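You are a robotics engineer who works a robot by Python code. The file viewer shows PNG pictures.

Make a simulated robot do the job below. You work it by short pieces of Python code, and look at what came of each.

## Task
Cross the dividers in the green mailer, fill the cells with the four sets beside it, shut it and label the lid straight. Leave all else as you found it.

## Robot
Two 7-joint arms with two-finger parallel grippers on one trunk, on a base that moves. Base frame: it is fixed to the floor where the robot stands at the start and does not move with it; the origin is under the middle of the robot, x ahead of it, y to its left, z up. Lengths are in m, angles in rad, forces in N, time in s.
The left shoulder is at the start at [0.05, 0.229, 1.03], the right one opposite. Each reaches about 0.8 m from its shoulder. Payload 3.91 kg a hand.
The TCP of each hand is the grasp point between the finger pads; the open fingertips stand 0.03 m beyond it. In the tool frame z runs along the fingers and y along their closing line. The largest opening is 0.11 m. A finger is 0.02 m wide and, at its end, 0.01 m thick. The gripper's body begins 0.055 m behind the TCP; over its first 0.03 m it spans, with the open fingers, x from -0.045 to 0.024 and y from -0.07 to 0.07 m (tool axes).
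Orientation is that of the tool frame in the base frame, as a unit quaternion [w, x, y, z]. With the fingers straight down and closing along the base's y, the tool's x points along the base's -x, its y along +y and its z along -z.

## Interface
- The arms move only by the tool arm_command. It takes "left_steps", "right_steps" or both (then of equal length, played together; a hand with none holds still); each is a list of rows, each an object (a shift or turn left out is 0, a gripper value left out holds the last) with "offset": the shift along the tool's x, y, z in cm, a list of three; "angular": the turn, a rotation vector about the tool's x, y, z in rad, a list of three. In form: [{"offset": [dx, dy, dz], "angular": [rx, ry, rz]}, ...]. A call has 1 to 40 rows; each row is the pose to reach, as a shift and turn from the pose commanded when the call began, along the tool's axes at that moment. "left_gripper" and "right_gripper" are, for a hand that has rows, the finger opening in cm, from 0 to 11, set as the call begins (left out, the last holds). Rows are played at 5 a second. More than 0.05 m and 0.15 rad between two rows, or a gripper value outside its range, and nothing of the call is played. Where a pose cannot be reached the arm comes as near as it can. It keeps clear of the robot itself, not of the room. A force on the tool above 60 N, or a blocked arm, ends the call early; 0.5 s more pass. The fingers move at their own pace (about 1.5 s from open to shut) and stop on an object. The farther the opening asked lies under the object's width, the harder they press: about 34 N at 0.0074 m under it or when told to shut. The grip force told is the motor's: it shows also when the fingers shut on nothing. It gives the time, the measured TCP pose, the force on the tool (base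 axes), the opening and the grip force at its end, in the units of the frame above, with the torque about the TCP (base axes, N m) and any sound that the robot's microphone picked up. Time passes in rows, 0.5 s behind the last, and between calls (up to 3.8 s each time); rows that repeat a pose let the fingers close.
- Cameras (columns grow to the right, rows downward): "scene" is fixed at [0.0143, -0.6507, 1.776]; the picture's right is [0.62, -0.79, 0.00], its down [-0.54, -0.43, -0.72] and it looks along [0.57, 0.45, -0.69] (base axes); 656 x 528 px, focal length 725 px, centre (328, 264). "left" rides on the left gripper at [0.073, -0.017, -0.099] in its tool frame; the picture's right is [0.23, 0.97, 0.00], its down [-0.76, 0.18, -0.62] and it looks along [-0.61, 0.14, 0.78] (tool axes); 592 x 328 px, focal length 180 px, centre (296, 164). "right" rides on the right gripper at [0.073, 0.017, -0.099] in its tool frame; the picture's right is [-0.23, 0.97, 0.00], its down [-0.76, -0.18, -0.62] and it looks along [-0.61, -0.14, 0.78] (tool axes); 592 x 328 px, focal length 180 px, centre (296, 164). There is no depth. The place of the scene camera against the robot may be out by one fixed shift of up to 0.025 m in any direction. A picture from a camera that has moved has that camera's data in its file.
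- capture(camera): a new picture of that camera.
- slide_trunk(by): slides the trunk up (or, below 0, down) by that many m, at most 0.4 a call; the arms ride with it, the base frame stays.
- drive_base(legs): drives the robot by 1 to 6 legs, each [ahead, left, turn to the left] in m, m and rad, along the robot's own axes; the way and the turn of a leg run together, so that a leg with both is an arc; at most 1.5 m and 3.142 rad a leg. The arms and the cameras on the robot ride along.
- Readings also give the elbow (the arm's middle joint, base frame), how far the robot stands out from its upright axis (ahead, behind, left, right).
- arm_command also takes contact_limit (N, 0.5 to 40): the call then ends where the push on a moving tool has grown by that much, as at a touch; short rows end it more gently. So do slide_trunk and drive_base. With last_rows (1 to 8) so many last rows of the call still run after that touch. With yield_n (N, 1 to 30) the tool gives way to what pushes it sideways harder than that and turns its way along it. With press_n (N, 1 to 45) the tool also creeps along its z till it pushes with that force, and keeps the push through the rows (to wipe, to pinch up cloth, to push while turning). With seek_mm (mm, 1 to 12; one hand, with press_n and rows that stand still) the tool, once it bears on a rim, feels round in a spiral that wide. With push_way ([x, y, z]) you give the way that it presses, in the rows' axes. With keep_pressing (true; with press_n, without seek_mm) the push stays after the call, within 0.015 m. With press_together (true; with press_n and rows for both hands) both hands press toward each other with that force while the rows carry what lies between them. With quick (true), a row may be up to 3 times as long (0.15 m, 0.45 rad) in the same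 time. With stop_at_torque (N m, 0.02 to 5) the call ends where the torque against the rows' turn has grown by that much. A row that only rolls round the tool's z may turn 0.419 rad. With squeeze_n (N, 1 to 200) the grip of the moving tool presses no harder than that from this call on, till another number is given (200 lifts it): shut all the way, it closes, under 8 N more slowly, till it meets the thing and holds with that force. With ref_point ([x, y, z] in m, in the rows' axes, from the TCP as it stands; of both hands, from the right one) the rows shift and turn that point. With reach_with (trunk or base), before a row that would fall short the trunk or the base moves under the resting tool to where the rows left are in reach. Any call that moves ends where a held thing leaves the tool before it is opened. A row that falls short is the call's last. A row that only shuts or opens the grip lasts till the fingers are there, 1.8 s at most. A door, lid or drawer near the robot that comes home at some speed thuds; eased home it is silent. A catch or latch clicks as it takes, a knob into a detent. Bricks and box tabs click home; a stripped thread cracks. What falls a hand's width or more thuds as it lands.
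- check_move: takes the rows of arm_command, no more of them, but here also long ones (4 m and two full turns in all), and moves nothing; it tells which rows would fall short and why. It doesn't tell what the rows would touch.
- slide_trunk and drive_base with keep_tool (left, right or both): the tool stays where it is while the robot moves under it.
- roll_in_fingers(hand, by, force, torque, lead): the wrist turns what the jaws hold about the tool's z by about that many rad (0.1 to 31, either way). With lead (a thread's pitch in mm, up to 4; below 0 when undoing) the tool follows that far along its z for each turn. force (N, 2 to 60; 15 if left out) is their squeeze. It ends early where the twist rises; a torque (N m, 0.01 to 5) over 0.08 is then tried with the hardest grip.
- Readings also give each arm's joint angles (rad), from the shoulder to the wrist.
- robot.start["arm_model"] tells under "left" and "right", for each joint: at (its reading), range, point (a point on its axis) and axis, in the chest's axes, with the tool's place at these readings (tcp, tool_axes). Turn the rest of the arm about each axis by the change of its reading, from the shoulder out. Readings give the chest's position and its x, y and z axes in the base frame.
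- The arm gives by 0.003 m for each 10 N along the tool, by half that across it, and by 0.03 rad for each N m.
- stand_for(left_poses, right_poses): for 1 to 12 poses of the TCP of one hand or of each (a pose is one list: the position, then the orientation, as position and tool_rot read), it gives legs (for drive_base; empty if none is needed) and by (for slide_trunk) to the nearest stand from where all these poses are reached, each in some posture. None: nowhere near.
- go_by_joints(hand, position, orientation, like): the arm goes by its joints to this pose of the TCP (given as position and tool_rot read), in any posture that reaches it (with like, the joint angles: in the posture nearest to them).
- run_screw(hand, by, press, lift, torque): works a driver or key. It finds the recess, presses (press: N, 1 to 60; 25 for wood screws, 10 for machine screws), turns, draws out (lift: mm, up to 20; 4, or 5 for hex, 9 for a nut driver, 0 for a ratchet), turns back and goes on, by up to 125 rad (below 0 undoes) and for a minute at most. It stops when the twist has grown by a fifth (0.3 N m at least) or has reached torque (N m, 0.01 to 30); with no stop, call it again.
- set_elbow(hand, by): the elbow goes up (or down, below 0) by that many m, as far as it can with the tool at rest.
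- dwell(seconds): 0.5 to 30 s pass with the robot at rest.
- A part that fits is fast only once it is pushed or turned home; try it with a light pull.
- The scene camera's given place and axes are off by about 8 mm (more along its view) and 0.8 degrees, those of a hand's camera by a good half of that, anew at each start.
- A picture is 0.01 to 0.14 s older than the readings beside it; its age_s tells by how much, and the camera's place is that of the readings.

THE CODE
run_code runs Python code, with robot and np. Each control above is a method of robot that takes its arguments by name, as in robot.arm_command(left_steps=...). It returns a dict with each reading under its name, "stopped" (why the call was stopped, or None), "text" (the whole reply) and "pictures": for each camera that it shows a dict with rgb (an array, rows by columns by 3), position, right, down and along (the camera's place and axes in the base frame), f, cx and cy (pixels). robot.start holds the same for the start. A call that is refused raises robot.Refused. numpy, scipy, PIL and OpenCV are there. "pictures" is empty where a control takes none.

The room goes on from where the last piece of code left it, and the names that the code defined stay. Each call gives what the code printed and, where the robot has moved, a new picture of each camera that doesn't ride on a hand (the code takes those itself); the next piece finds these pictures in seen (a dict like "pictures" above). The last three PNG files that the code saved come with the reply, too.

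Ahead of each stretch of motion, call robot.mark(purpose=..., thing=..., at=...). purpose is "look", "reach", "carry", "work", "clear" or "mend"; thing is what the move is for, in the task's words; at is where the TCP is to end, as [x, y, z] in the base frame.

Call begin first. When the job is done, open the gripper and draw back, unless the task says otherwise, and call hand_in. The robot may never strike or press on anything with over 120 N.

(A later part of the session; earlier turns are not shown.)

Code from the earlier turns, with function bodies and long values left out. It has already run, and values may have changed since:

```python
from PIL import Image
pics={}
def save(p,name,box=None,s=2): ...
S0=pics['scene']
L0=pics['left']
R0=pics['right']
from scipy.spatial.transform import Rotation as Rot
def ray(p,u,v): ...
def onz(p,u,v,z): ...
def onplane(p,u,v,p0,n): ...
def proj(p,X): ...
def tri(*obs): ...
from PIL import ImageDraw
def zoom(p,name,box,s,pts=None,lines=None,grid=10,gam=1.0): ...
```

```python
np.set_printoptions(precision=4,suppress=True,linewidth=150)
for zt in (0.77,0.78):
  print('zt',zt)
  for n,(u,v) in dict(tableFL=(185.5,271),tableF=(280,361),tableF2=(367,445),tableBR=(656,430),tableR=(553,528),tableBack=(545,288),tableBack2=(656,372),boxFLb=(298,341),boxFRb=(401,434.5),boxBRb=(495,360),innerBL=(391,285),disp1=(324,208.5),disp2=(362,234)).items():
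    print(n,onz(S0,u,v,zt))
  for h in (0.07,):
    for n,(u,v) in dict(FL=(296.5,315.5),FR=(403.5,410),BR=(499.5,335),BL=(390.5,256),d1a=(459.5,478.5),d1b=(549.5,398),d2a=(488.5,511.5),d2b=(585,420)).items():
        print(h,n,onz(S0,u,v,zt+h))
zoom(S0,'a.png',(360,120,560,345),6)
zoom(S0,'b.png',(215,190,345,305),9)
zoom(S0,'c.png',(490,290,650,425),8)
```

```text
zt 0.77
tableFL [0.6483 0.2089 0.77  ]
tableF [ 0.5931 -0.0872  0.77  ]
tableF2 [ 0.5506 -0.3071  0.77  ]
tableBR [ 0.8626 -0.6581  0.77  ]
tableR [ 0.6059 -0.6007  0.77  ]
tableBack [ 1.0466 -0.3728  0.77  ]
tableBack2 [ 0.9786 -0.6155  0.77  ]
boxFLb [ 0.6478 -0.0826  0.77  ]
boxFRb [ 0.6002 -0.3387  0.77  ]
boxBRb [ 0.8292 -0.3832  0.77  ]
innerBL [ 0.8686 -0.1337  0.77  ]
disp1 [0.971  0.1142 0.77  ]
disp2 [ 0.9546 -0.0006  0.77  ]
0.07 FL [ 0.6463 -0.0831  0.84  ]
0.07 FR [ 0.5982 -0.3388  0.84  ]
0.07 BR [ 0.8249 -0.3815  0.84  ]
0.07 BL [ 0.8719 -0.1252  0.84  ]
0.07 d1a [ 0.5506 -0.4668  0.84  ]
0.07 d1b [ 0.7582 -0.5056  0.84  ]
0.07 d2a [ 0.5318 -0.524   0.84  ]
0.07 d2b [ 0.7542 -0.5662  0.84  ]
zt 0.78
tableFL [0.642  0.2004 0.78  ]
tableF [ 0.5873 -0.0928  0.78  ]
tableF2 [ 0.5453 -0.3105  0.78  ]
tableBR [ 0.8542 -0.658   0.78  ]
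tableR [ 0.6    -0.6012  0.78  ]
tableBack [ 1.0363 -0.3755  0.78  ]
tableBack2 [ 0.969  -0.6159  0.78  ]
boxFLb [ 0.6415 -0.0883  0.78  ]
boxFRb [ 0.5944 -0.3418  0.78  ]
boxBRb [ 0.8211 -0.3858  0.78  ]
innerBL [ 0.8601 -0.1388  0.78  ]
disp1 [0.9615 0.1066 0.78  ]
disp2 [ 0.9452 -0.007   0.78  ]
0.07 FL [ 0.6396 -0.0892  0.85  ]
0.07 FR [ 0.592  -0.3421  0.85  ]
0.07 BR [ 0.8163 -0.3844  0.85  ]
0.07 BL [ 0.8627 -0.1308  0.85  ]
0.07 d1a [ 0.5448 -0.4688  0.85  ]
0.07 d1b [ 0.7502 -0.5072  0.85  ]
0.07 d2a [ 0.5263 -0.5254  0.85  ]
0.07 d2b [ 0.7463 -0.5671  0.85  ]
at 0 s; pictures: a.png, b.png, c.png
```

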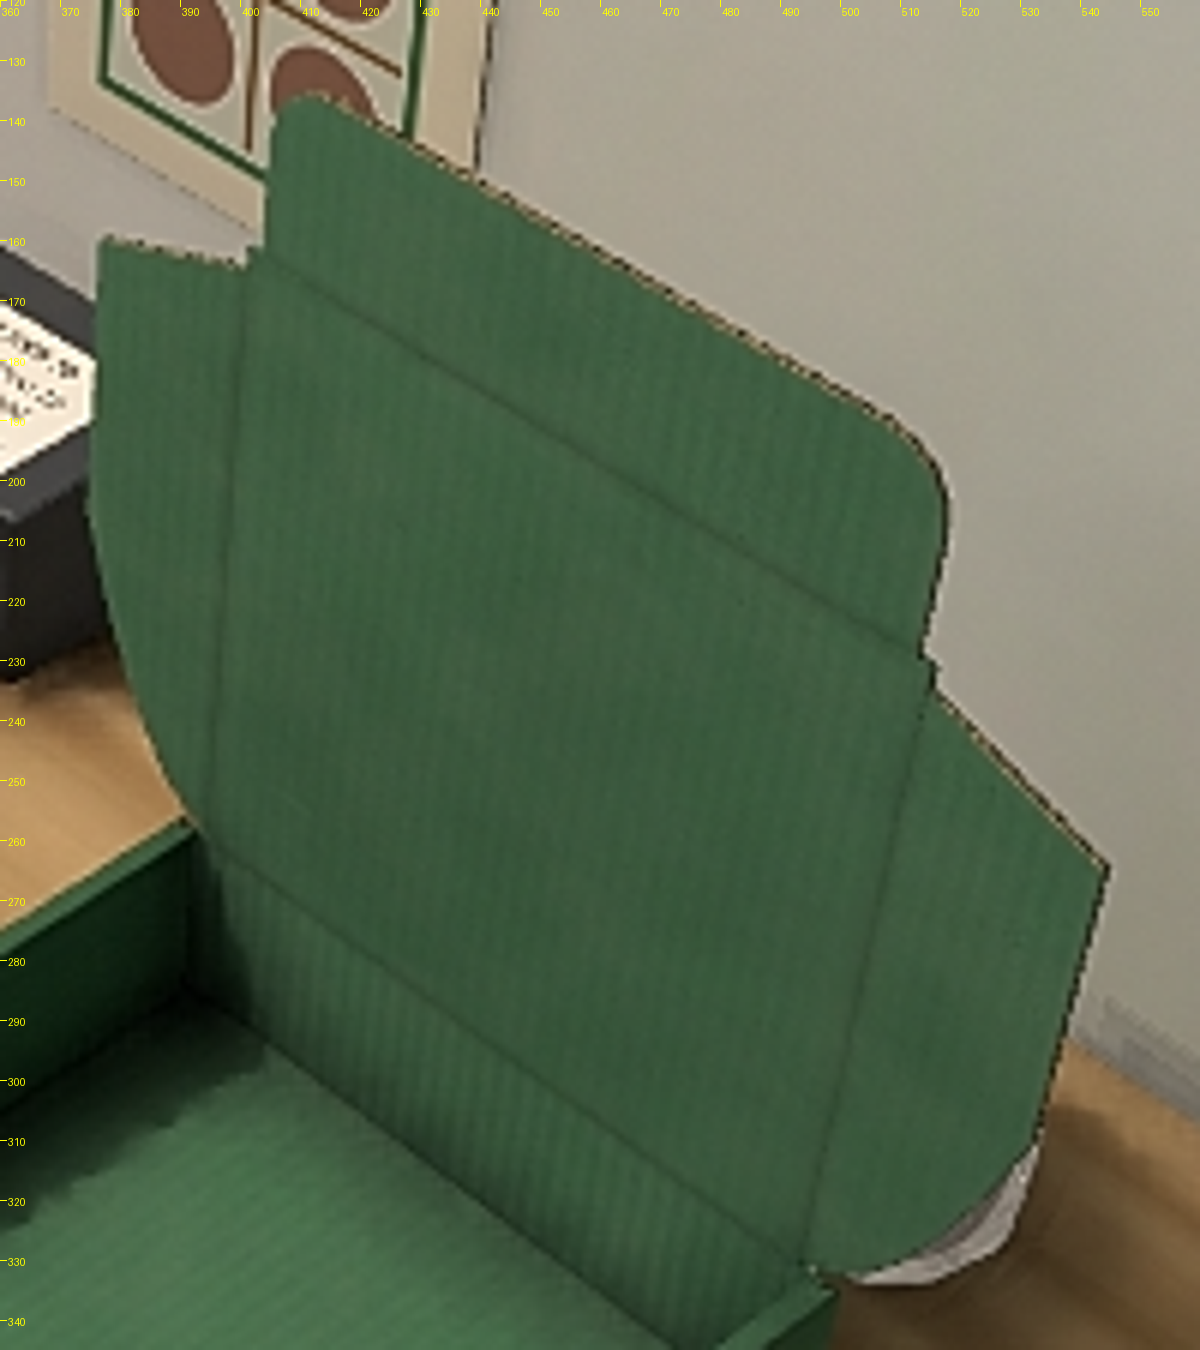

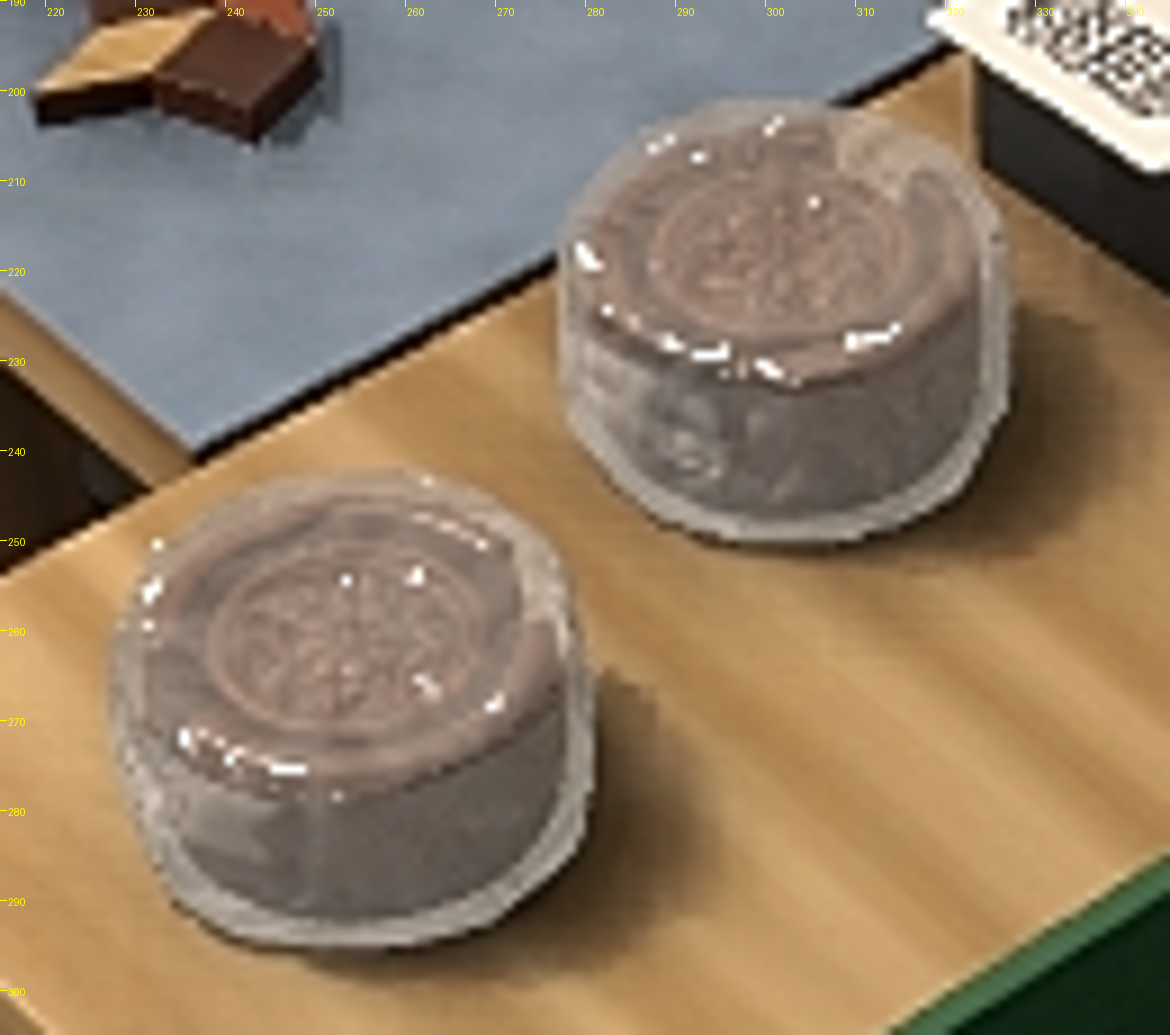

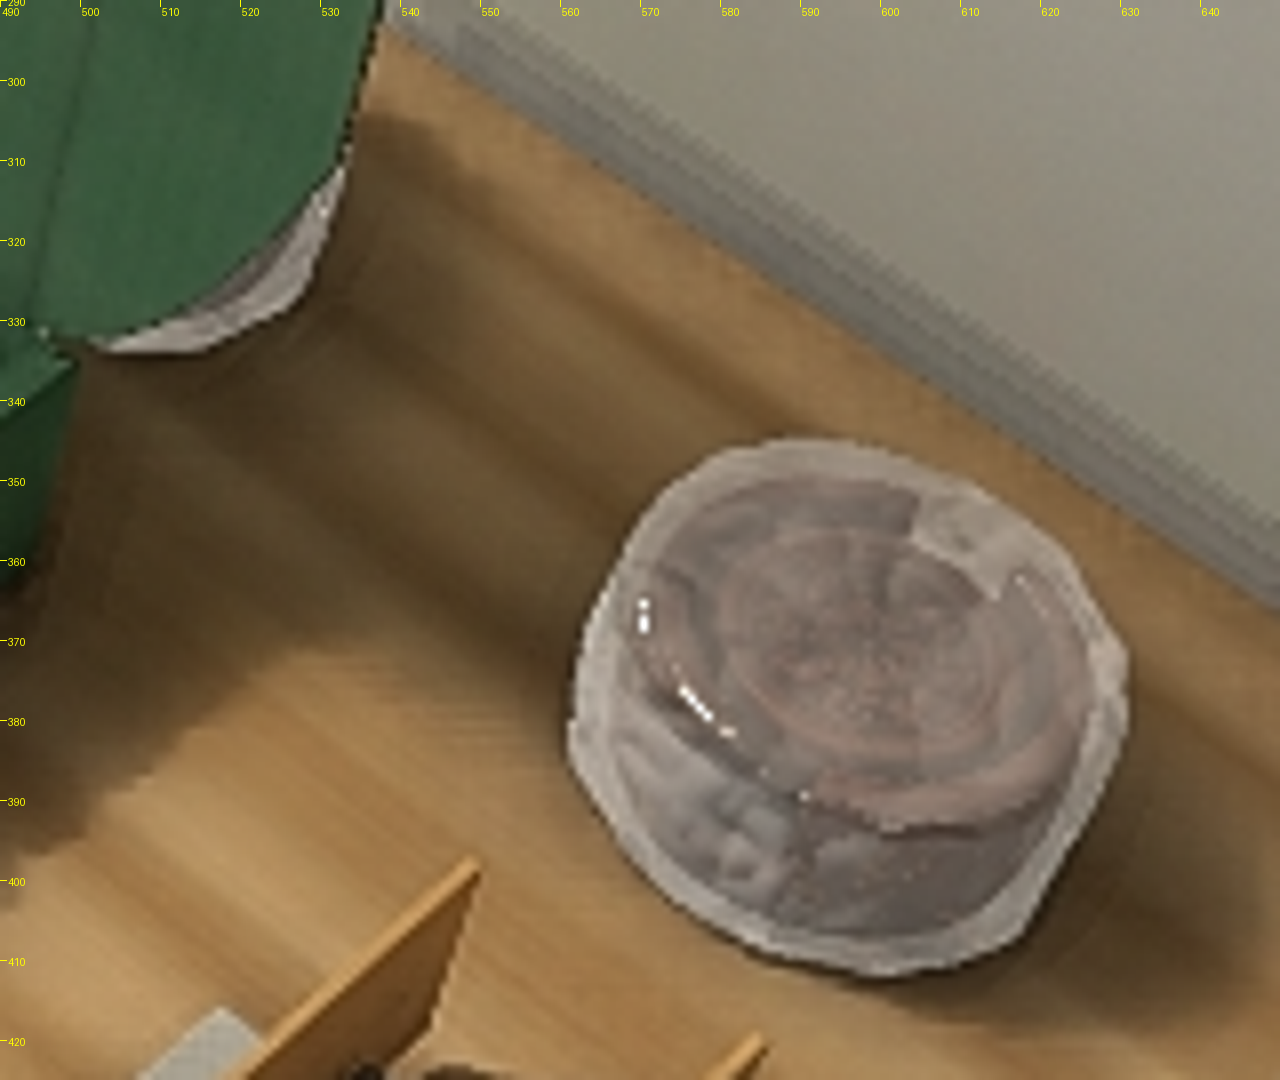

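```python
th=np.radians(-10.6); ZT=0.77
RT=Rot.from_euler('z',th).as_matrix(); OT=np.array([0.7353,-0.232,ZT])
toT=lambda X:(np.array(X)-OT)@RT
toB=lambda X:OT+np.array(X,float)@RT.T
for n,(u,v,z) in dict(A=(253.5,260.5,.825),B=(301,218,.825),D=(597.5,370,.825),Cbot=(512,334,.772),Dbot=(598,411.5,.772),Abot=(254,295,.772),tFL=(185.5,271,.77),tF=(367,445,.77),tR=(656,430,.77),tBack=(545,299,.77),tBack2=(656,378,.77),d1a=(459.5,478.5,.84),d1b=(549.5,398,.84),d2a=(488.5,511.5,.84),d2b=(585,420,.84),disp1=(324,208.5,.77),disp2=(362,234,.77),dt1=(323,182,.84),dt2=(362,206,.84),dt3=(360,161,.84),lab1=(318,192,.84),lab2=(343.5,209.5,.84),lab3=(357,168.5,.84)).items():
    print(n,toT(onz(S0,u,v,z)))
print('legs',toT(tri((R0,384,94),(L0,311,99))[0]),toT(tri((R0,261,98),(L0,185,43))[0]), toT(onz(R0,384,94,0)),toT(onz(R0,261,98,0)))
print('cabinet',toT(onz(R0,190,133,0)),toT(onz(R0,130,0,0)),'wall',toT(onz(R0,300,155,0)),'robot',toT([0,0,0]))
# lid: fit lean angle
for lean in (0,5,10,15):
    a=np.radians(lean); n=RT@np.array([np.cos(a),0,-np.sin(a)]); p0=toB([0.113,0,0.07])
    print(lean,[toT(onplane(S0,u,v,p0,n)).round(3).tolist() for u,v in [(395,261),(494,331),(401.5,162),(515.5,230),(377,159.5),(545,264.5),(412,135.5),(508,189)]])
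am=robot.start['arm_model']
def fk(h,q,full=False):
    m=am[h]; T=np.eye(4); pts=[]; axs=[]
    for i in range(7):
        a=np.array(m['axis'][i]);a=a/np.linalg.norm(a);p=np.array(m['point'][i])
        pts.append(T[:3,:3]@p+T[:3,3]); axs.append(T[:3,:3]@a)
        Rm=Rot.from_rotvec(a*(q[i]-m['at'][i])).as_matrix(); Ti=np.eye(4);Ti[:3,:3]=Rm;Ti[:3,3]=p-Rm@p; T=T@Ti
    P=T[:3,:3]@np.array(m['tcp'])+T[:3,3]; Rm=T[:3,:3]@np.array(m['tool_axes']).T
    return (P,Rm,np.array(pts),np.array(axs)) if full else (P,Rm)
for h in ('left','right'):
    P,Rm,pts,axs=fk(h,np.zeros(7),True); print(h,P,'\n',Rm,'\n',pts,'\n',axs)
def quat(Rm):
    q=Rot.from_matrix(Rm).as_quat(); return [q[3],q[0],q[1],q[2]]
def rotm(q): return Rot.from_quat([q[1],q[2],q[3],q[0]]).as_matrix()
DOWN=np.array([[-1,0,0],[0,1,0],[0,0,-1.]])
Rz=lambda a:Rot.from_euler('z',a,degrees=True).as_matrix()
Ry=lambda a:Rot.from_euler('y',a,degrees=True).as_matrix()
Rx=lambda a:Rot.from_euler('x',a,degrees=True).as_matrix()
pose=lambda p,Rm:list(map(float,toB(p)))+list(map(float,quat(RT@Rm)))
print(robot.stand_for(right_poses=[pose([0.2,-0.09,0.05],DOWN),pose([0.2,-0.3,0.05],DOWN),pose([-0.03,-0.3,0.07],DOWN),pose([-0.05,-0.05,0.05],DOWN)],left_poses=[pose([0.05,0.33,0.05],DOWN),pose([-0.05,0.05,0.05],DOWN)])['text'])
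```

```text
A [-0.0788  0.3038  0.055 ]
B [0.0693 0.3408 0.055 ]
D [ 0.1895 -0.2783  0.055 ]
Cbot [ 0.1889 -0.1139  0.002 ]
Dbot [ 0.162  -0.3135  0.002 ]
Abot [-0.1051  0.2734  0.002 ]
tFL [-0.1666  0.4174  0.    ]
tF [-0.1677 -0.1078  0.    ]
tR [ 0.2035 -0.3954  0.    ]
tBack [ 0.3078 -0.099   0.    ]
tBack2 [ 0.298  -0.3392  0.    ]
d1a [-0.1384 -0.2648  0.07  ]
d1b [ 0.0728 -0.2647  0.07  ]
d2a [-0.1463 -0.3245  0.07  ]
d2b [ 0.08  -0.325  0.07 ]
disp1 [0.168  0.3837 0.    ]
disp2 [0.173  0.2678 0.    ]
dt1 [0.1685 0.387  0.07  ]
dt2 [0.1758 0.2742 0.07  ]
dt3 [0.2788 0.3907 0.07  ]
lab1 [0.1383 0.3681 0.07  ]
lab2 [0.14   0.2907 0.07  ]
lab3 [0.2552 0.3748 0.07  ]
legs [-0.1228  0.3922 -0.7426] [-0.1015 -0.3494 -0.8183] [-0.1101  0.4045 -0.77  ] [-0.1189 -0.339  -0.77  ]
cabinet [ 0.0981 -0.8704 -0.77  ] [-0.5856 -0.8642 -0.77  ] wall [ 0.3188 -0.1141 -0.77  ] robot [-0.7654  0.0928 -0.77  ]
0 [[0.113, 0.116, 0.068], [0.113, -0.12, 0.073], [0.113, 0.121, 0.292], [0.113, -0.116, 0.297], [0.113, 0.178, 0.266], [0.113, -0.176, 0.27], [0.113, 0.104, 0.353], [0.113, -0.088, 0.358]]
5 [[0.113, 0.116, 0.068], [0.113, -0.12, 0.073], [0.131, 0.137, 0.275], [0.131, -0.105, 0.28], [0.129, 0.194, 0.251], [0.129, -0.168, 0.254], [0.136, 0.124, 0.333], [0.136, -0.074, 0.338]]
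10 [[0.113, 0.116, 0.068], [0.113, -0.12, 0.073], [0.146, 0.151, 0.26], [0.147, -0.096, 0.265], [0.142, 0.207, 0.237], [0.143, -0.161, 0.24], [0.156, 0.141, 0.315], [0.157, -0.061, 0.32]]
15 [[0.113, 0.116, 0.068], [0.114, -0.12, 0.072], [0.16, 0.164, 0.247], [0.162, -0.088, 0.251], [0.155, 0.219, 0.225], [0.155, -0.155, 0.228], [0.174, 0.157, 0.299], [0.176, -0.05, 0.304]]
left [ 0.05    0.2289 -0.7999] 
 [[-1.     -0.0001  0.0001]
 [-0.0001  1.     -0.0001]
 [-0.0001 -0.0001 -1.    ]] 
 [[ 0.05    0.1646  0.    ]
 [ 0.05    0.229   0.    ]
 [ 0.0501  0.229  -0.093 ]
 [ 0.0701  0.2289 -0.3099]
 [ 0.05    0.229  -0.4059]
 [ 0.05    0.2289 -0.6099]
 [ 0.05    0.2289 -0.6649]] 
 [[ 0.     -1.      0.    ]
 [ 1.      0.      0.    ]
 [-0.      0.      1.    ]
 [-0.     -1.     -0.    ]
 [-0.0001 -0.      1.    ]
 [ 0.     -1.      0.    ]
 [-0.0001  0.0001  1.    ]]
right [ 0.0499 -0.229  -0.8   ] 
 [[-1.      0.0002 -0.0003]
 [ 0.0002  1.     -0.    ]
 [ 0.0003 -0.     -1.    ]] 
 [[ 0.05   -0.1646  0.    ]
 [ 0.05   -0.229   0.    ]
 [ 0.05   -0.229  -0.0931]
 [ 0.07   -0.2289 -0.31  ]
 [ 0.05   -0.229  -0.406 ]
 [ 0.0499 -0.2291 -0.61  ]
 [ 0.0499 -0.229  -0.665 ]] 
 [[ 0.     -1.      0.    ]
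 [-1.      0.      0.0001]
 [-0.0001  0.     -1.    ]
 [-0.0001 -1.     -0.    ]
 [-0.0002 -0.     -1.    ]
 [-0.0002 -1.      0.0001]
 [-0.0003 -0.     -1.    ]]
legs: [[0.375, -0.15, 0.0]]
by: 0.0
at 0 s; pictures: scene
```

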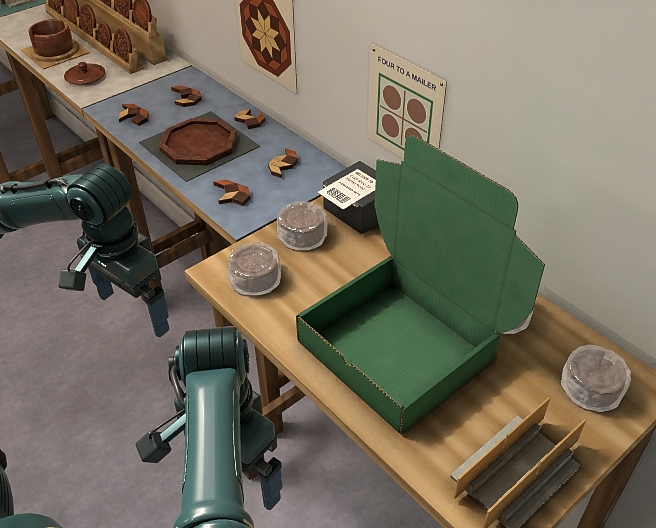

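```python
st=robot.start
def toolpts(p,q,pts): return [np.array(p)+rotm(q)@np.array(x) for x in pts]
def boxlines(p,q,x0,x1,y0,y1,z0,z1):
    c=lambda x,y,z:np.array(p)+rotm(q)@np.array([x,y,z])
    Ls=[[c(x0,y0,z),c(x1,y0,z),c(x1,y1,z),c(x0,y1,z),c(x0,y0,z)] for z in (z0,z1)]
    Ls+=[[c(x,y,z0),c(x,y,z1)] for x in (x0,x1) for y in (y0,y1)]
    return Ls
def handlines(p,q,w):
    return boxlines(p,q,-.045,.024,-.07,.07,-.085,-.055)+boxlines(p,q,-.01,.01,w/2,w/2+.01,-.03,.03)+boxlines(p,q,-.01,.01,-w/2,-w/2-.01,-.03,.03)
zoom(S0,'a.png',(30,150,190,350),6,gam=0.6,lines=handlines(st['left_position'],st['left_tool_rot'],.11),pts=toolpts(st['left_position'],st['left_tool_rot'],[[0,0,-.19],[.073,-.017,-.099]]))
zoom(S0,'b.png',(120,315,300,528),6,gam=0.6,lines=handlines(st['right_position'],st['right_tool_rot'],.11),pts=toolpts(st['right_position'],st['right_tool_rot'],[[0,0,-.19],[.073,.017,-.099]]))
zoom(R0,'c.png',(0,0,592,328),2.5,gam=0.7,grid=50,lines=handlines(st['right_position'],st['right_tool_rot'],.11))
```

```text
at 0 s; pictures: a.png, b.png, c.png
```

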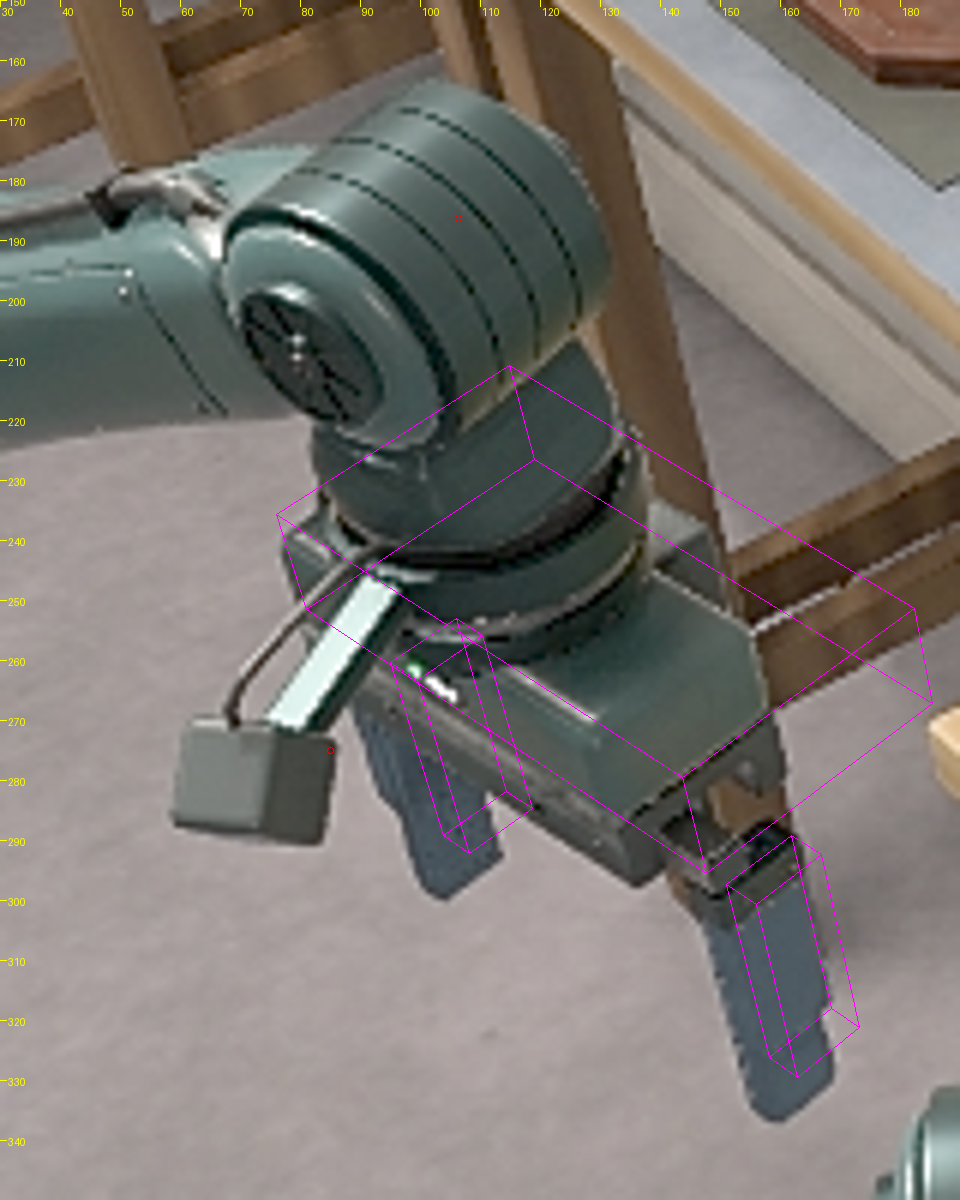

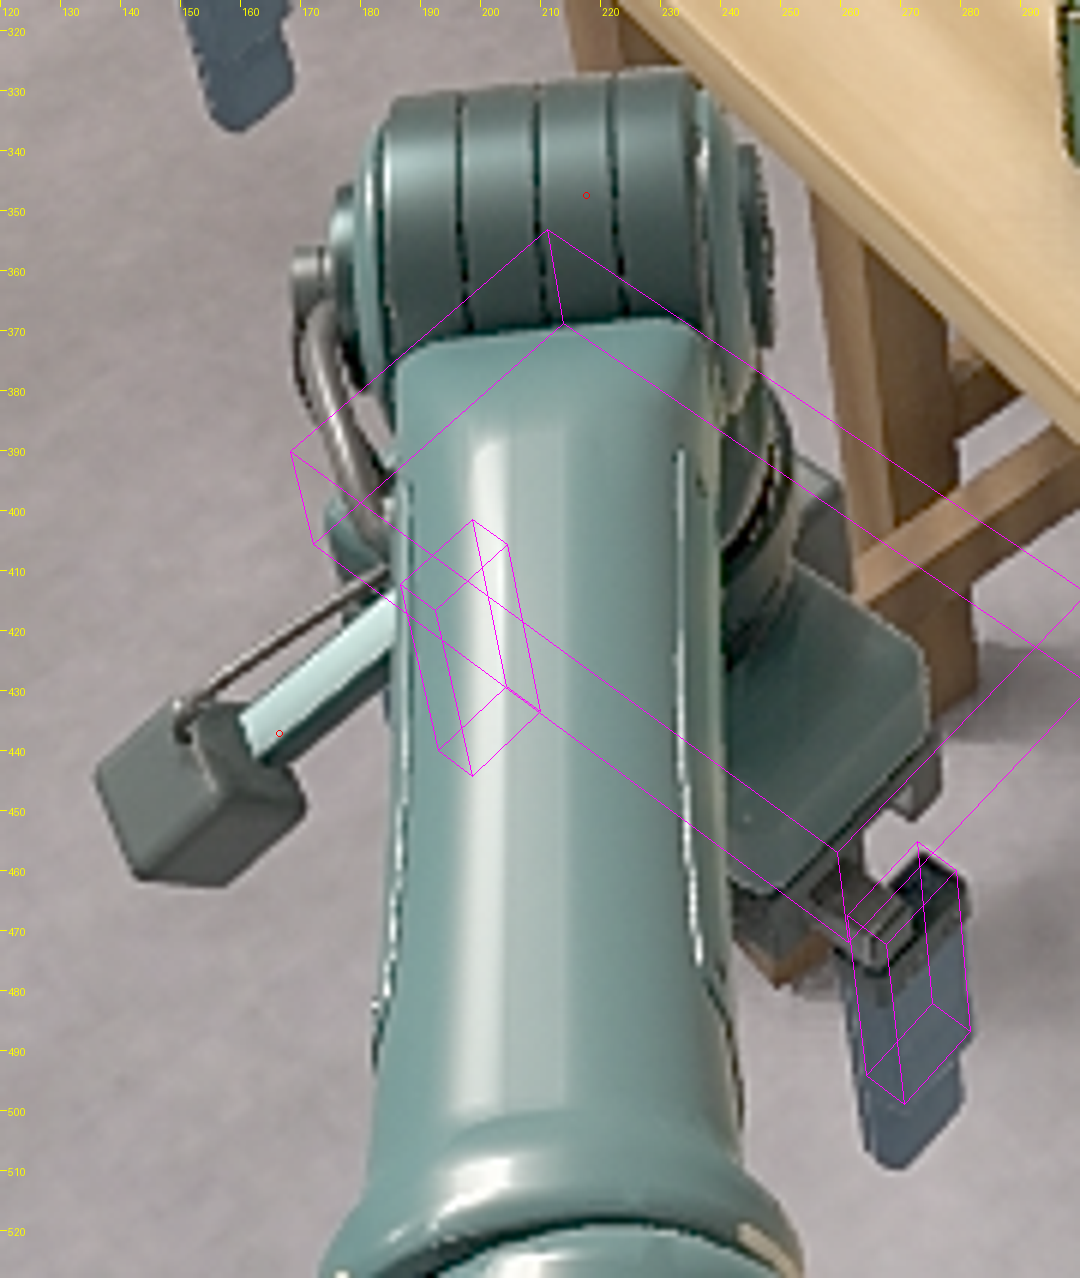

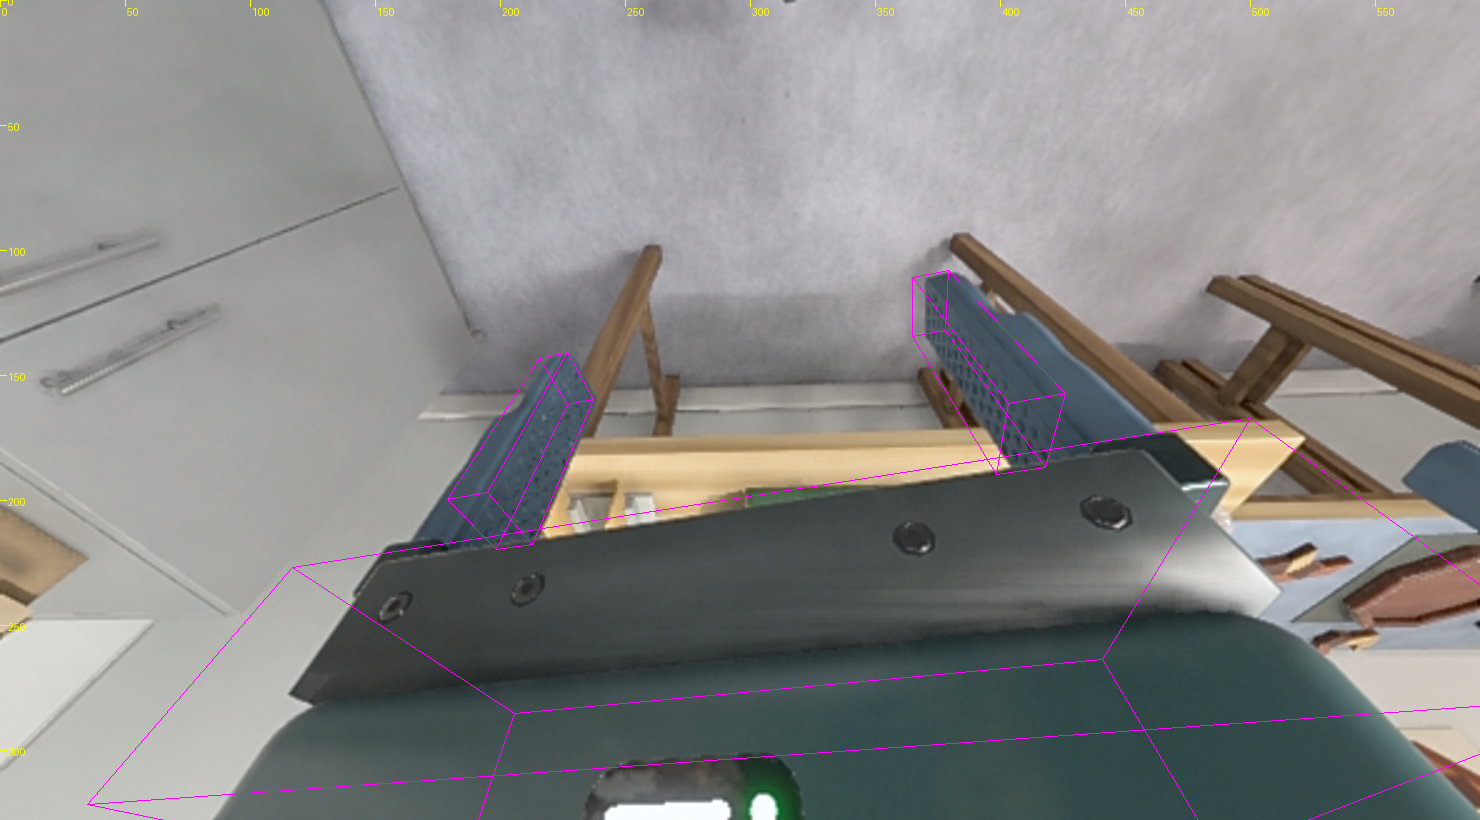

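```python
from scipy.optimize import least_squares
LIM={h:np.array(am[h]['range']) for h in am}
AX={h:np.array([np.array(a)/np.linalg.norm(a) for a in am[h]['axis']]) for h in am}
PT={h:np.array(am[h]['point']) for h in am}
def rodr(a,t):
    K=np.array([[0,-a[2],a[1]],[a[2],0,-a[0]],[-a[1],a[0],0]]); return np.eye(3)+np.sin(t)*K+(1-np.cos(t))*K@K
def fkf(h,q):
    Rm=np.eye(3);t=np.zeros(3);pts=[];axs=[]
    for i in range(7):
        a=AX[h][i];p=PT[h][i];pts.append(Rm@p+t);axs.append(Rm@a)
        Ri=rodr(a,q[i]-am[h]['at'][i]); t=Rm@(p-Ri@p)+t; Rm=Rm@Ri
    return Rm@np.array(am[h]['tcp'])+t,Rm@np.array(am[h]['tool_axes']).T,np.array(pts),np.array(axs)
def ik(h,P,Rm,q0,it=60,null=None):
    q=np.array(q0,float)
    for k in range(it):
        p,Rc,pts,axs=fkf(h,q); e=np.r_[P-p,0.3*Rot.from_matrix(Rm@Rc.T).as_rotvec()]
        if np.linalg.norm(e)<2e-4 and (null is None or k>8): break
        J=np.vstack([np.cross(axs,p-pts).T,0.3*axs.T])
        Ji=J.T@np.linalg.inv(J@J.T+1e-4*np.eye(6)); dq=Ji@e
        if null is not None and k<=8: dq+=(np.eye(7)-Ji@J)@null(q)
        m=np.abs(dq).max(); dq*=min(1,0.4/max(m,1e-9))
        q=np.clip(q+dq,LIM[h][:,0],LIM[h][:,1])
    return q,np.linalg.norm(e)
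def tochest(stand,P,Rm):  # stand: X,Y,heading deg,shoulder Z in table frame
    Rs=Rz(stand[2]); return Rs.T@(np.array(P)-np.array([stand[0],stand[1],stand[3]])),Rs.T@Rm
def fromchest(stand,pts): return pts@Rz(stand[2]).T+np.array([stand[0],stand[1],stand[3]])
lidpts=np.array([[0.113,y,z] for y in np.linspace(-.177,.177,25) for z in np.linspace(.1,.27,10)]+[[0.113,y,z] for y in np.linspace(-.11,.11,16) for z in np.linspace(.27,.356,6)])
def segd(a,b,Q):
    t=np.clip((Q-a)@(b-a)/((b-a)@(b-a)),0,1); return np.linalg.norm(Q-(a+t[:,None]*(b-a)),axis=1).min()
def clear(h,stand,q):
    p,Rc,pts,axs=fkf(h,q); w=fromchest(stand,np.vstack([pts,p-Rc[:,2]*0.07]))
    return min(segd(w[1],w[3],lidpts)-.055,segd(w[3],w[5],lidpts)-.04,segd(w[5],w[7],lidpts)-.05)
rng=np.random.default_rng(0)
def sols(h,stand,P,Rm,n=25):
    Pc,Rc=tochest(stand,P,Rm); out=[]
    for i in range(n):
        q,e=ik(h,Pc,Rc,rng.uniform(LIM[h][:,0],LIM[h][:,1])*0.8,40)
        if e<1e-3: out.append(q)
    return out
def margin(h,q): return min((q-LIM[h][:,0]).min(),(LIM[h][:,1]-q).min())
for stand in [(-.42,-.05,0,.41),(-.40,-.15,20,.41),(-.42,-.2,35,.41),(-.42,-.2,35,.5),(-.44,-.25,45,.45)]:
  for tilt in (0,15,30,45):
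    Rm=Rx(tilt)@Rz(90)@DOWN
    ss=sols('right',stand,[.222,-.083,.06],Rm,16)
    if ss:
        c=[clear('right',stand,q) for q in ss]; i=np.argmax(c); print(stand,tilt,len(ss),'clear',np.round([min(c),max(c)],3),ss[i].round(2))
    else: print(stand,tilt,'none')
```

```text
(-0.42, -0.05, 0, 0.41) 0 none
(-0.42, -0.05, 0, 0.41) 15 none
(-0.42, -0.05, 0, 0.41) 30 none
(-0.42, -0.05, 0, 0.41) 45 none
(-0.4, -0.15, 20, 0.41) 0 11 clear [-0.037  0.006] [ 1.55  0.11 -2.39  0.72  2.24 -1.05 -0.78]
(-0.4, -0.15, 20, 0.41) 15 12 clear [-0.036  0.014] [ 1.63  0.2  -2.53  0.9  -0.53  0.77  2.14]
(-0.4, -0.15, 20, 0.41) 30 6 clear [-0.008  0.038] [ 1.31  0.49 -1.75  0.98  2.   -0.84 -0.95]
(-0.4, -0.15, 20, 0.41) 45 10 clear [-0.021  0.059] [ 1.31  0.55 -1.88  0.98 -0.6   0.67  1.76]
(-0.42, -0.2, 35, 0.41) 0 9 clear [-0.036 -0.015] [ 1.09  0.47 -1.09  0.89 -2.05  1.48  2.52]
(-0.42, -0.2, 35, 0.41) 15 11 clear [-0.034  0.026] [ 1.69  0.47 -2.57  1.05 -0.61  0.69  2.25]
(-0.42, -0.2, 35, 0.41) 30 12 clear [-0.036  0.047] [ 1.3   0.78 -1.75  1.13 -1.18  0.75  2.31]
(-0.42, -0.2, 35, 0.41) 45 11 clear [-0.022  0.059] [ 1.62  0.65 -2.56  1.14  0.36  0.52  1.24]
(-0.42, -0.2, 35, 0.5) 0 9 clear [-0.03  -0.009] [ 1.04  0.31 -1.16  0.53 -2.03  1.25  2.37]
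(-0.42, -0.2, 35, 0.5) 15 12 clear [-0.024  0.024] [ 1.42  0.36 -2.57  0.76 -0.43  0.65  2.07]
(-0.42, -0.2, 35, 0.5) 30 12 clear [-0.025  0.037] [ 1.17  0.61 -1.85  0.84  2.24 -0.65 -1.12]
(-0.42, -0.2, 35, 0.5) 45 12 clear [0.027 0.059] [ 0.83  0.63 -1.15  0.79  2.05 -0.75 -1.38]
(-0.44, -0.25, 45, 0.45) 0 11 clear [-0.036  0.012] [ 1.38  0.53 -2.06  0.72 -1.22  1.07  2.5 ]
(-0.44, -0.25, 45, 0.45) 15 8 clear [-0.021  0.025] [ 1.47  0.66 -2.24  0.92  2.22 -0.75 -0.78]
(-0.44, -0.25, 45, 0.45) 30 9 clear [-0.033  0.046] [ 1.2   0.84 -1.72  1.01  2.04 -0.69 -0.9 ]
(-0.44, -0.25, 45, 0.45) 45 10 clear [-0.003  0.059] [ 1.13  0.89 -1.73  1.01 -0.56  0.55  1.73]
at 0 s; pictures: none, as the robot has not moved
```

```python
from scipy.spatial.transform import Slerp
from scipy.interpolate import PchipInterpolator
def densify(keys,dp=0.035,da=0.125,ease=True,n=None):
    """keys: list of (p,R). smooth path through them, returns list of (p,R) without the first"""
    P=np.array([k[0] for k in keys],float); Rs=Rot.from_matrix([k[1] for k in keys])
    seg=np.array([max(np.linalg.norm(P[i+1]-P[i])/dp,(Rs[i].inv()*Rs[i+1]).magnitude()/da,0.3) for i in range(len(keys)-1)])
    s=np.r_[0,np.cumsum(seg)]
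    f=PchipInterpolator(s,P) if len(keys)>2 else (lambda t:P[0]+np.outer(t/s[-1],P[1]-P[0]))
    sl=Slerp(s,Rs)
    N=n or max(1,int(np.ceil(s[-1]+(1.2 if ease and s[-1]>1.5 else 0))))
    while True:
        w=np.ones(N)
        if ease and N>=4: w[0]=.5;w[-1]=.35;w[-2]=.8
        t=np.clip(np.cumsum(w)/w.sum()*s[-1],0,s[-1]); Q=f(t); RR=sl(t)
        Qa=np.vstack([P[0],Q]); Ra=sl(np.r_[0,t])
        if n or (np.linalg.norm(np.diff(Qa,axis=0),axis=1).max()<0.048 and (Ra[:-1].inv()*Ra[1:]).magnitude().max()<0.145): break
        N+=1
    return list(zip(Q,RR.as_matrix()))
def simpath(h,stand,q,keys,verbose=True):
    p,Rc,_,_=fkf(h,q); cur=(fromchest(stand,p),Rz(stand[2])@Rc)
    mid=LIM[h].mean(1); half=(LIM[h][:,1]-LIM[h][:,0])/2
    null=lambda q:-0.04*((q-mid)/half)**5
    for k in keys:
        worst=0;mc=9
        for P,Rm in densify([cur,k]):
            q,e=ik(h,*tochest(stand,P,Rm),q,30,null); worst=max(worst,e); mc=min(mc,clear(h,stand,q))
        cur=k
        if verbose: print(h,np.round(k[0],3),'err %.3f'%worst,'lid %.3f'%mc,q.round(2),'elb',fromchest(stand,fkf(h,q)[2][3]).round(2))
    return q
stand=(-.46,-.05,0,.41)
qL=np.array(st['left_joint angles']); qR=np.array(st['right_joint angles'])
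simpath('right',stand,qR,[([-.0,-.265,.075],DOWN),([-.0,-.265,.17],DOWN),([-.1,-.1,.27],Rx(90)@DOWN),([-.1,-.17,.27],Rx(90)@DOWN),([-.11,-.325,.17],Ry(-30)@DOWN),([-.12,-.325,.08],Ry(-30)@DOWN),([-.12,-.325,.17],Ry(-30)@DOWN),([0,-.085,.17],Rz(90)@Ry(-30)@DOWN),([0,-.085,.07],Rz(90)@Ry(-30)@DOWN),([0.05,-.25,.17],Rz(45)@DOWN),([.19,-.28,.06],Rz(45)@DOWN),([-.055,-.058,.06],Rz(45)@DOWN)])
simpath('left',stand,qL,[([-.1,.05,.27],Rx(-90)@DOWN),([-.1,-.04,.27],Rx(-90)@DOWN),([0.02,0.05,.2],DOWN),([0.02,0.0,.07],DOWN),([-.08,.3,.06],Rz(-45)@DOWN),([.07,.34,.06],Rz(-45)@DOWN),([.055,.058,.06],Rz(-45)@DOWN),([.1,.33,.08],Ry(-90)@Rz(90)@DOWN)])
simpath('left',stand,qL,[([.1,.33,.08],Ry(-90)@Rz(-90)@DOWN)])
```

```text
right [-0.    -0.265  0.075] err 0.062 lid 0.094 [-1.15  2.57  0.58  1.7  -1.29  0.74 -2.22] elb [-0.16 -0.44  0.5 ]
right [-0.    -0.265  0.17 ] err 0.040 lid 0.093 [-1.07  2.52  0.7   1.79 -1.23  0.98 -2.26] elb [-0.17 -0.45  0.52]
right [-0.1  -0.1   0.27] err 0.218 lid 0.095 [-1.15  1.94  1.41  2.39  0.15  0.38 -3.  ] elb [-0.29 -0.56  0.46]
right [-0.1  -0.17  0.27] err 0.198 lid 0.199 [-1.15  1.88  1.06  2.15  0.22  0.73 -3.  ] elb [-0.31 -0.57  0.45]
right [-0.11  -0.325  0.17 ] err 0.161 lid 0.185 [-0.76  1.99  0.29  2.51 -2.44  0.95 -1.56] elb [-0.31 -0.56  0.49]
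right [-0.12  -0.325  0.08 ] err 0.010 lid 0.249 [-1.15  2.16  0.3   2.4  -2.86  0.91 -1.15] elb [-0.24 -0.53  0.46]
right [-0.12  -0.325  0.17 ] err 0.024 lid 0.250 [-0.68  2.06  0.17  2.51 -2.5   0.91 -1.45] elb [-0.3  -0.55  0.51]
right [ 0.    -0.085  0.17 ] err 0.251 lid 0.056 [-1.15  2.49  1.25  1.83 -1.2   0.74 -3.  ] elb [-0.17 -0.45  0.51]
right [ 0.    -0.085  0.07 ] err 0.322 lid 0.036 [-1.15  2.5   1.13  1.82 -1.24  0.53 -3.  ] elb [-0.17 -0.45  0.51]
right [ 0.05 -0.25  0.17] err 0.297 lid 0.017 [-1.15  2.57  0.87  1.56 -1.22  1.09 -3.  ] elb [-0.16 -0.44  0.51]
right [ 0.19 -0.28  0.06] err 0.381 lid 0.046 [-1.15  2.57  1.01  0.92 -1.03  1.08 -3.  ] elb [-0.16 -0.43  0.51]
right [-0.055 -0.058  0.06 ] err 0.358 lid 0.029 [-1.15  2.57  0.91  1.84 -1.58  0.87 -2.33] elb [-0.16 -0.43  0.51]
left [-0.1   0.05  0.27] err 0.000 lid 0.136 [ 0.31  0.94 -0.53  2.07  2.41 -0.86  0.21] elb [-0.34  0.42  0.23]
left [-0.1  -0.04  0.27] err 0.000 lid 0.163 [ 0.43  0.69 -0.7   2.09  2.06 -0.73  0.47] elb [-0.29  0.37  0.19]
left [0.02 0.05 0.2 ] err 0.000 lid 0.043 [ 1.42  0.5  -1.43  1.62  1.44 -1.65  1.11] elb [-0.13  0.31  0.37]
left [0.02 0.   0.07] err 0.000 lid 0.043 [ 1.26  0.32 -1.6   1.42  1.29 -1.4   1.13] elb [-0.12  0.26  0.32]
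left [-0.08  0.3   0.06] err 0.000 lid 0.048 [ 1.15  1.25 -1.61  1.91  1.29 -1.21 -0.08] elb [-0.3   0.47  0.36]
left [0.07 0.34 0.06] err 0.000 lid 0.119 [ 1.2   0.88 -1.48  1.17  1.43 -1.29 -0.49] elb [-0.21  0.41  0.33]
left [0.055 0.058 0.06 ] err 0.000 lid 0.003 [ 1.21  0.41 -1.52  1.32  1.27 -1.4   0.15] elb [-0.14  0.28  0.31]
left [0.1  0.33 0.08] err 0.000 lid 0.009 [ 0.04  0.23  0.22  1.45  1.92 -0.25 -0.14] elb [-0.38  0.25  0.11]
left [0.1  0.33 0.08] err 0.000 lid 0.070 [ 1.02  1.   -1.94  1.45 -1.08 -1.01  1.09] elb [-0.26  0.43  0.31]
at 0 s; pictures: none, as the robot has not moved
```

```python
last=robot.start; ALLP=[]  # all pictures with readings
def keep(r):
    global last
    last=r; return r
def leg_to(X,Y,hd):
    x,y,h=last['robot x, y, heading']; g=toB([X,Y,0]); dh=th+np.radians(hd)-h
    d=Rot.from_euler('z',-h).apply([g[0]-x,g[1]-y,0])[:2]
    if abs(dh)<1e-4: return [float(d[0]),float(d[1]),0.0]
    V=np.array([[np.sin(dh),-(1-np.cos(dh))],[1-np.cos(dh),np.sin(dh)]])/dh
    v=np.linalg.solve(V,d); return [float(v[0]),float(v[1]),float(dh)]
def snap(*cams):
    out=[]
    for c in cams:
        r=robot.capture(camera=c); p=dict(r['pictures'][c]); p['cam']=c
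        p['rd']={k:v for k,v in r.items() if k not in('pictures','text')}
        p['id']=len(ALLP); ALLP.append(p); out.append(p)
    return out if len(out)>1 else out[0]
for c,p in (('scene',S0),('left',L0),('right',R0)):
    p['cam']=c;p['rd']=robot.start;p['id']=len(ALLP);ALLP.append(p)
robot.mark(purpose='reach',thing='dividers',at=[float(v) for v in toB([-.143,-.319,.39])])
r=keep(robot.slide_trunk(by=0.15))
lg=leg_to(-.46,-.05,0); print(lg)
r=keep(robot.drive_base(legs=[lg])); print(r['text'])
S1,L1,R1=snap('scene','left','right')
zoom(L1,'b.png',(0,0,592,328),2.5,grid=50); zoom(R1,'c.png',(0,0,592,328),2.5,grid=50)
print(L1.keys(),L1['rd'].keys())
```

```text
[0.29161657034443345, -0.17247288172010028, -0.18400490071139894]
t: 4.7
left_position: [0.686, -0.2484, 1.1712]
left_tool_rot: [-0.001, 0.091, 0.996, 0.0]
left_ft_force: [0.0, 0.3, 0.9]
left_torque: [0.0, 0.01, -0.01]
left_gripper_width: 0.1098
left_finger_force: 0.0
left_joint angles: [1.712, 0.243, -1.159, 1.581, 1.728, -2.012, 1.403]
left_elbow: [0.6722, 0.0224, 1.23]
right_position: [0.5373, -0.5176, 1.1622]
right_tool_rot: [0.0, 0.09, 0.996, 0.001]
right_ft_force: [0.3, -0.6, 1.2]
right_torque: [-0.03, 0.01, 0.01]
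right_gripper_width: 0.1098
right_finger_force: 0.0
right_joint angles: [-0.15, 2.211, 0.546, 2.166, -0.86, 1.475, -2.353]
right_elbow: [0.2823, -0.676, 1.3669]
trunk travel left (down, up): [-0.399, 0.104]
robot x, y, heading: [0.271, -0.1967, -0.185]
stands out: [0.461, 0.295, 0.352, 0.545]
chest position: [0.2742, -0.1946, 1.1786]
chest axes: [[0.9834, -0.1813, 0.0005], [0.1813, 0.9834, -0.0005], [-0.0004, 0.0006, 1.0]]
dict_keys(['position', 'right', 'down', 'along', 'f', 'cx', 'cy', 'age_s', 'rgb', 'cam', 'rd', 'id']) dict_keys(['stopped', 'taken'])
at 5 s; pictures: scene, b.png, c.png
```

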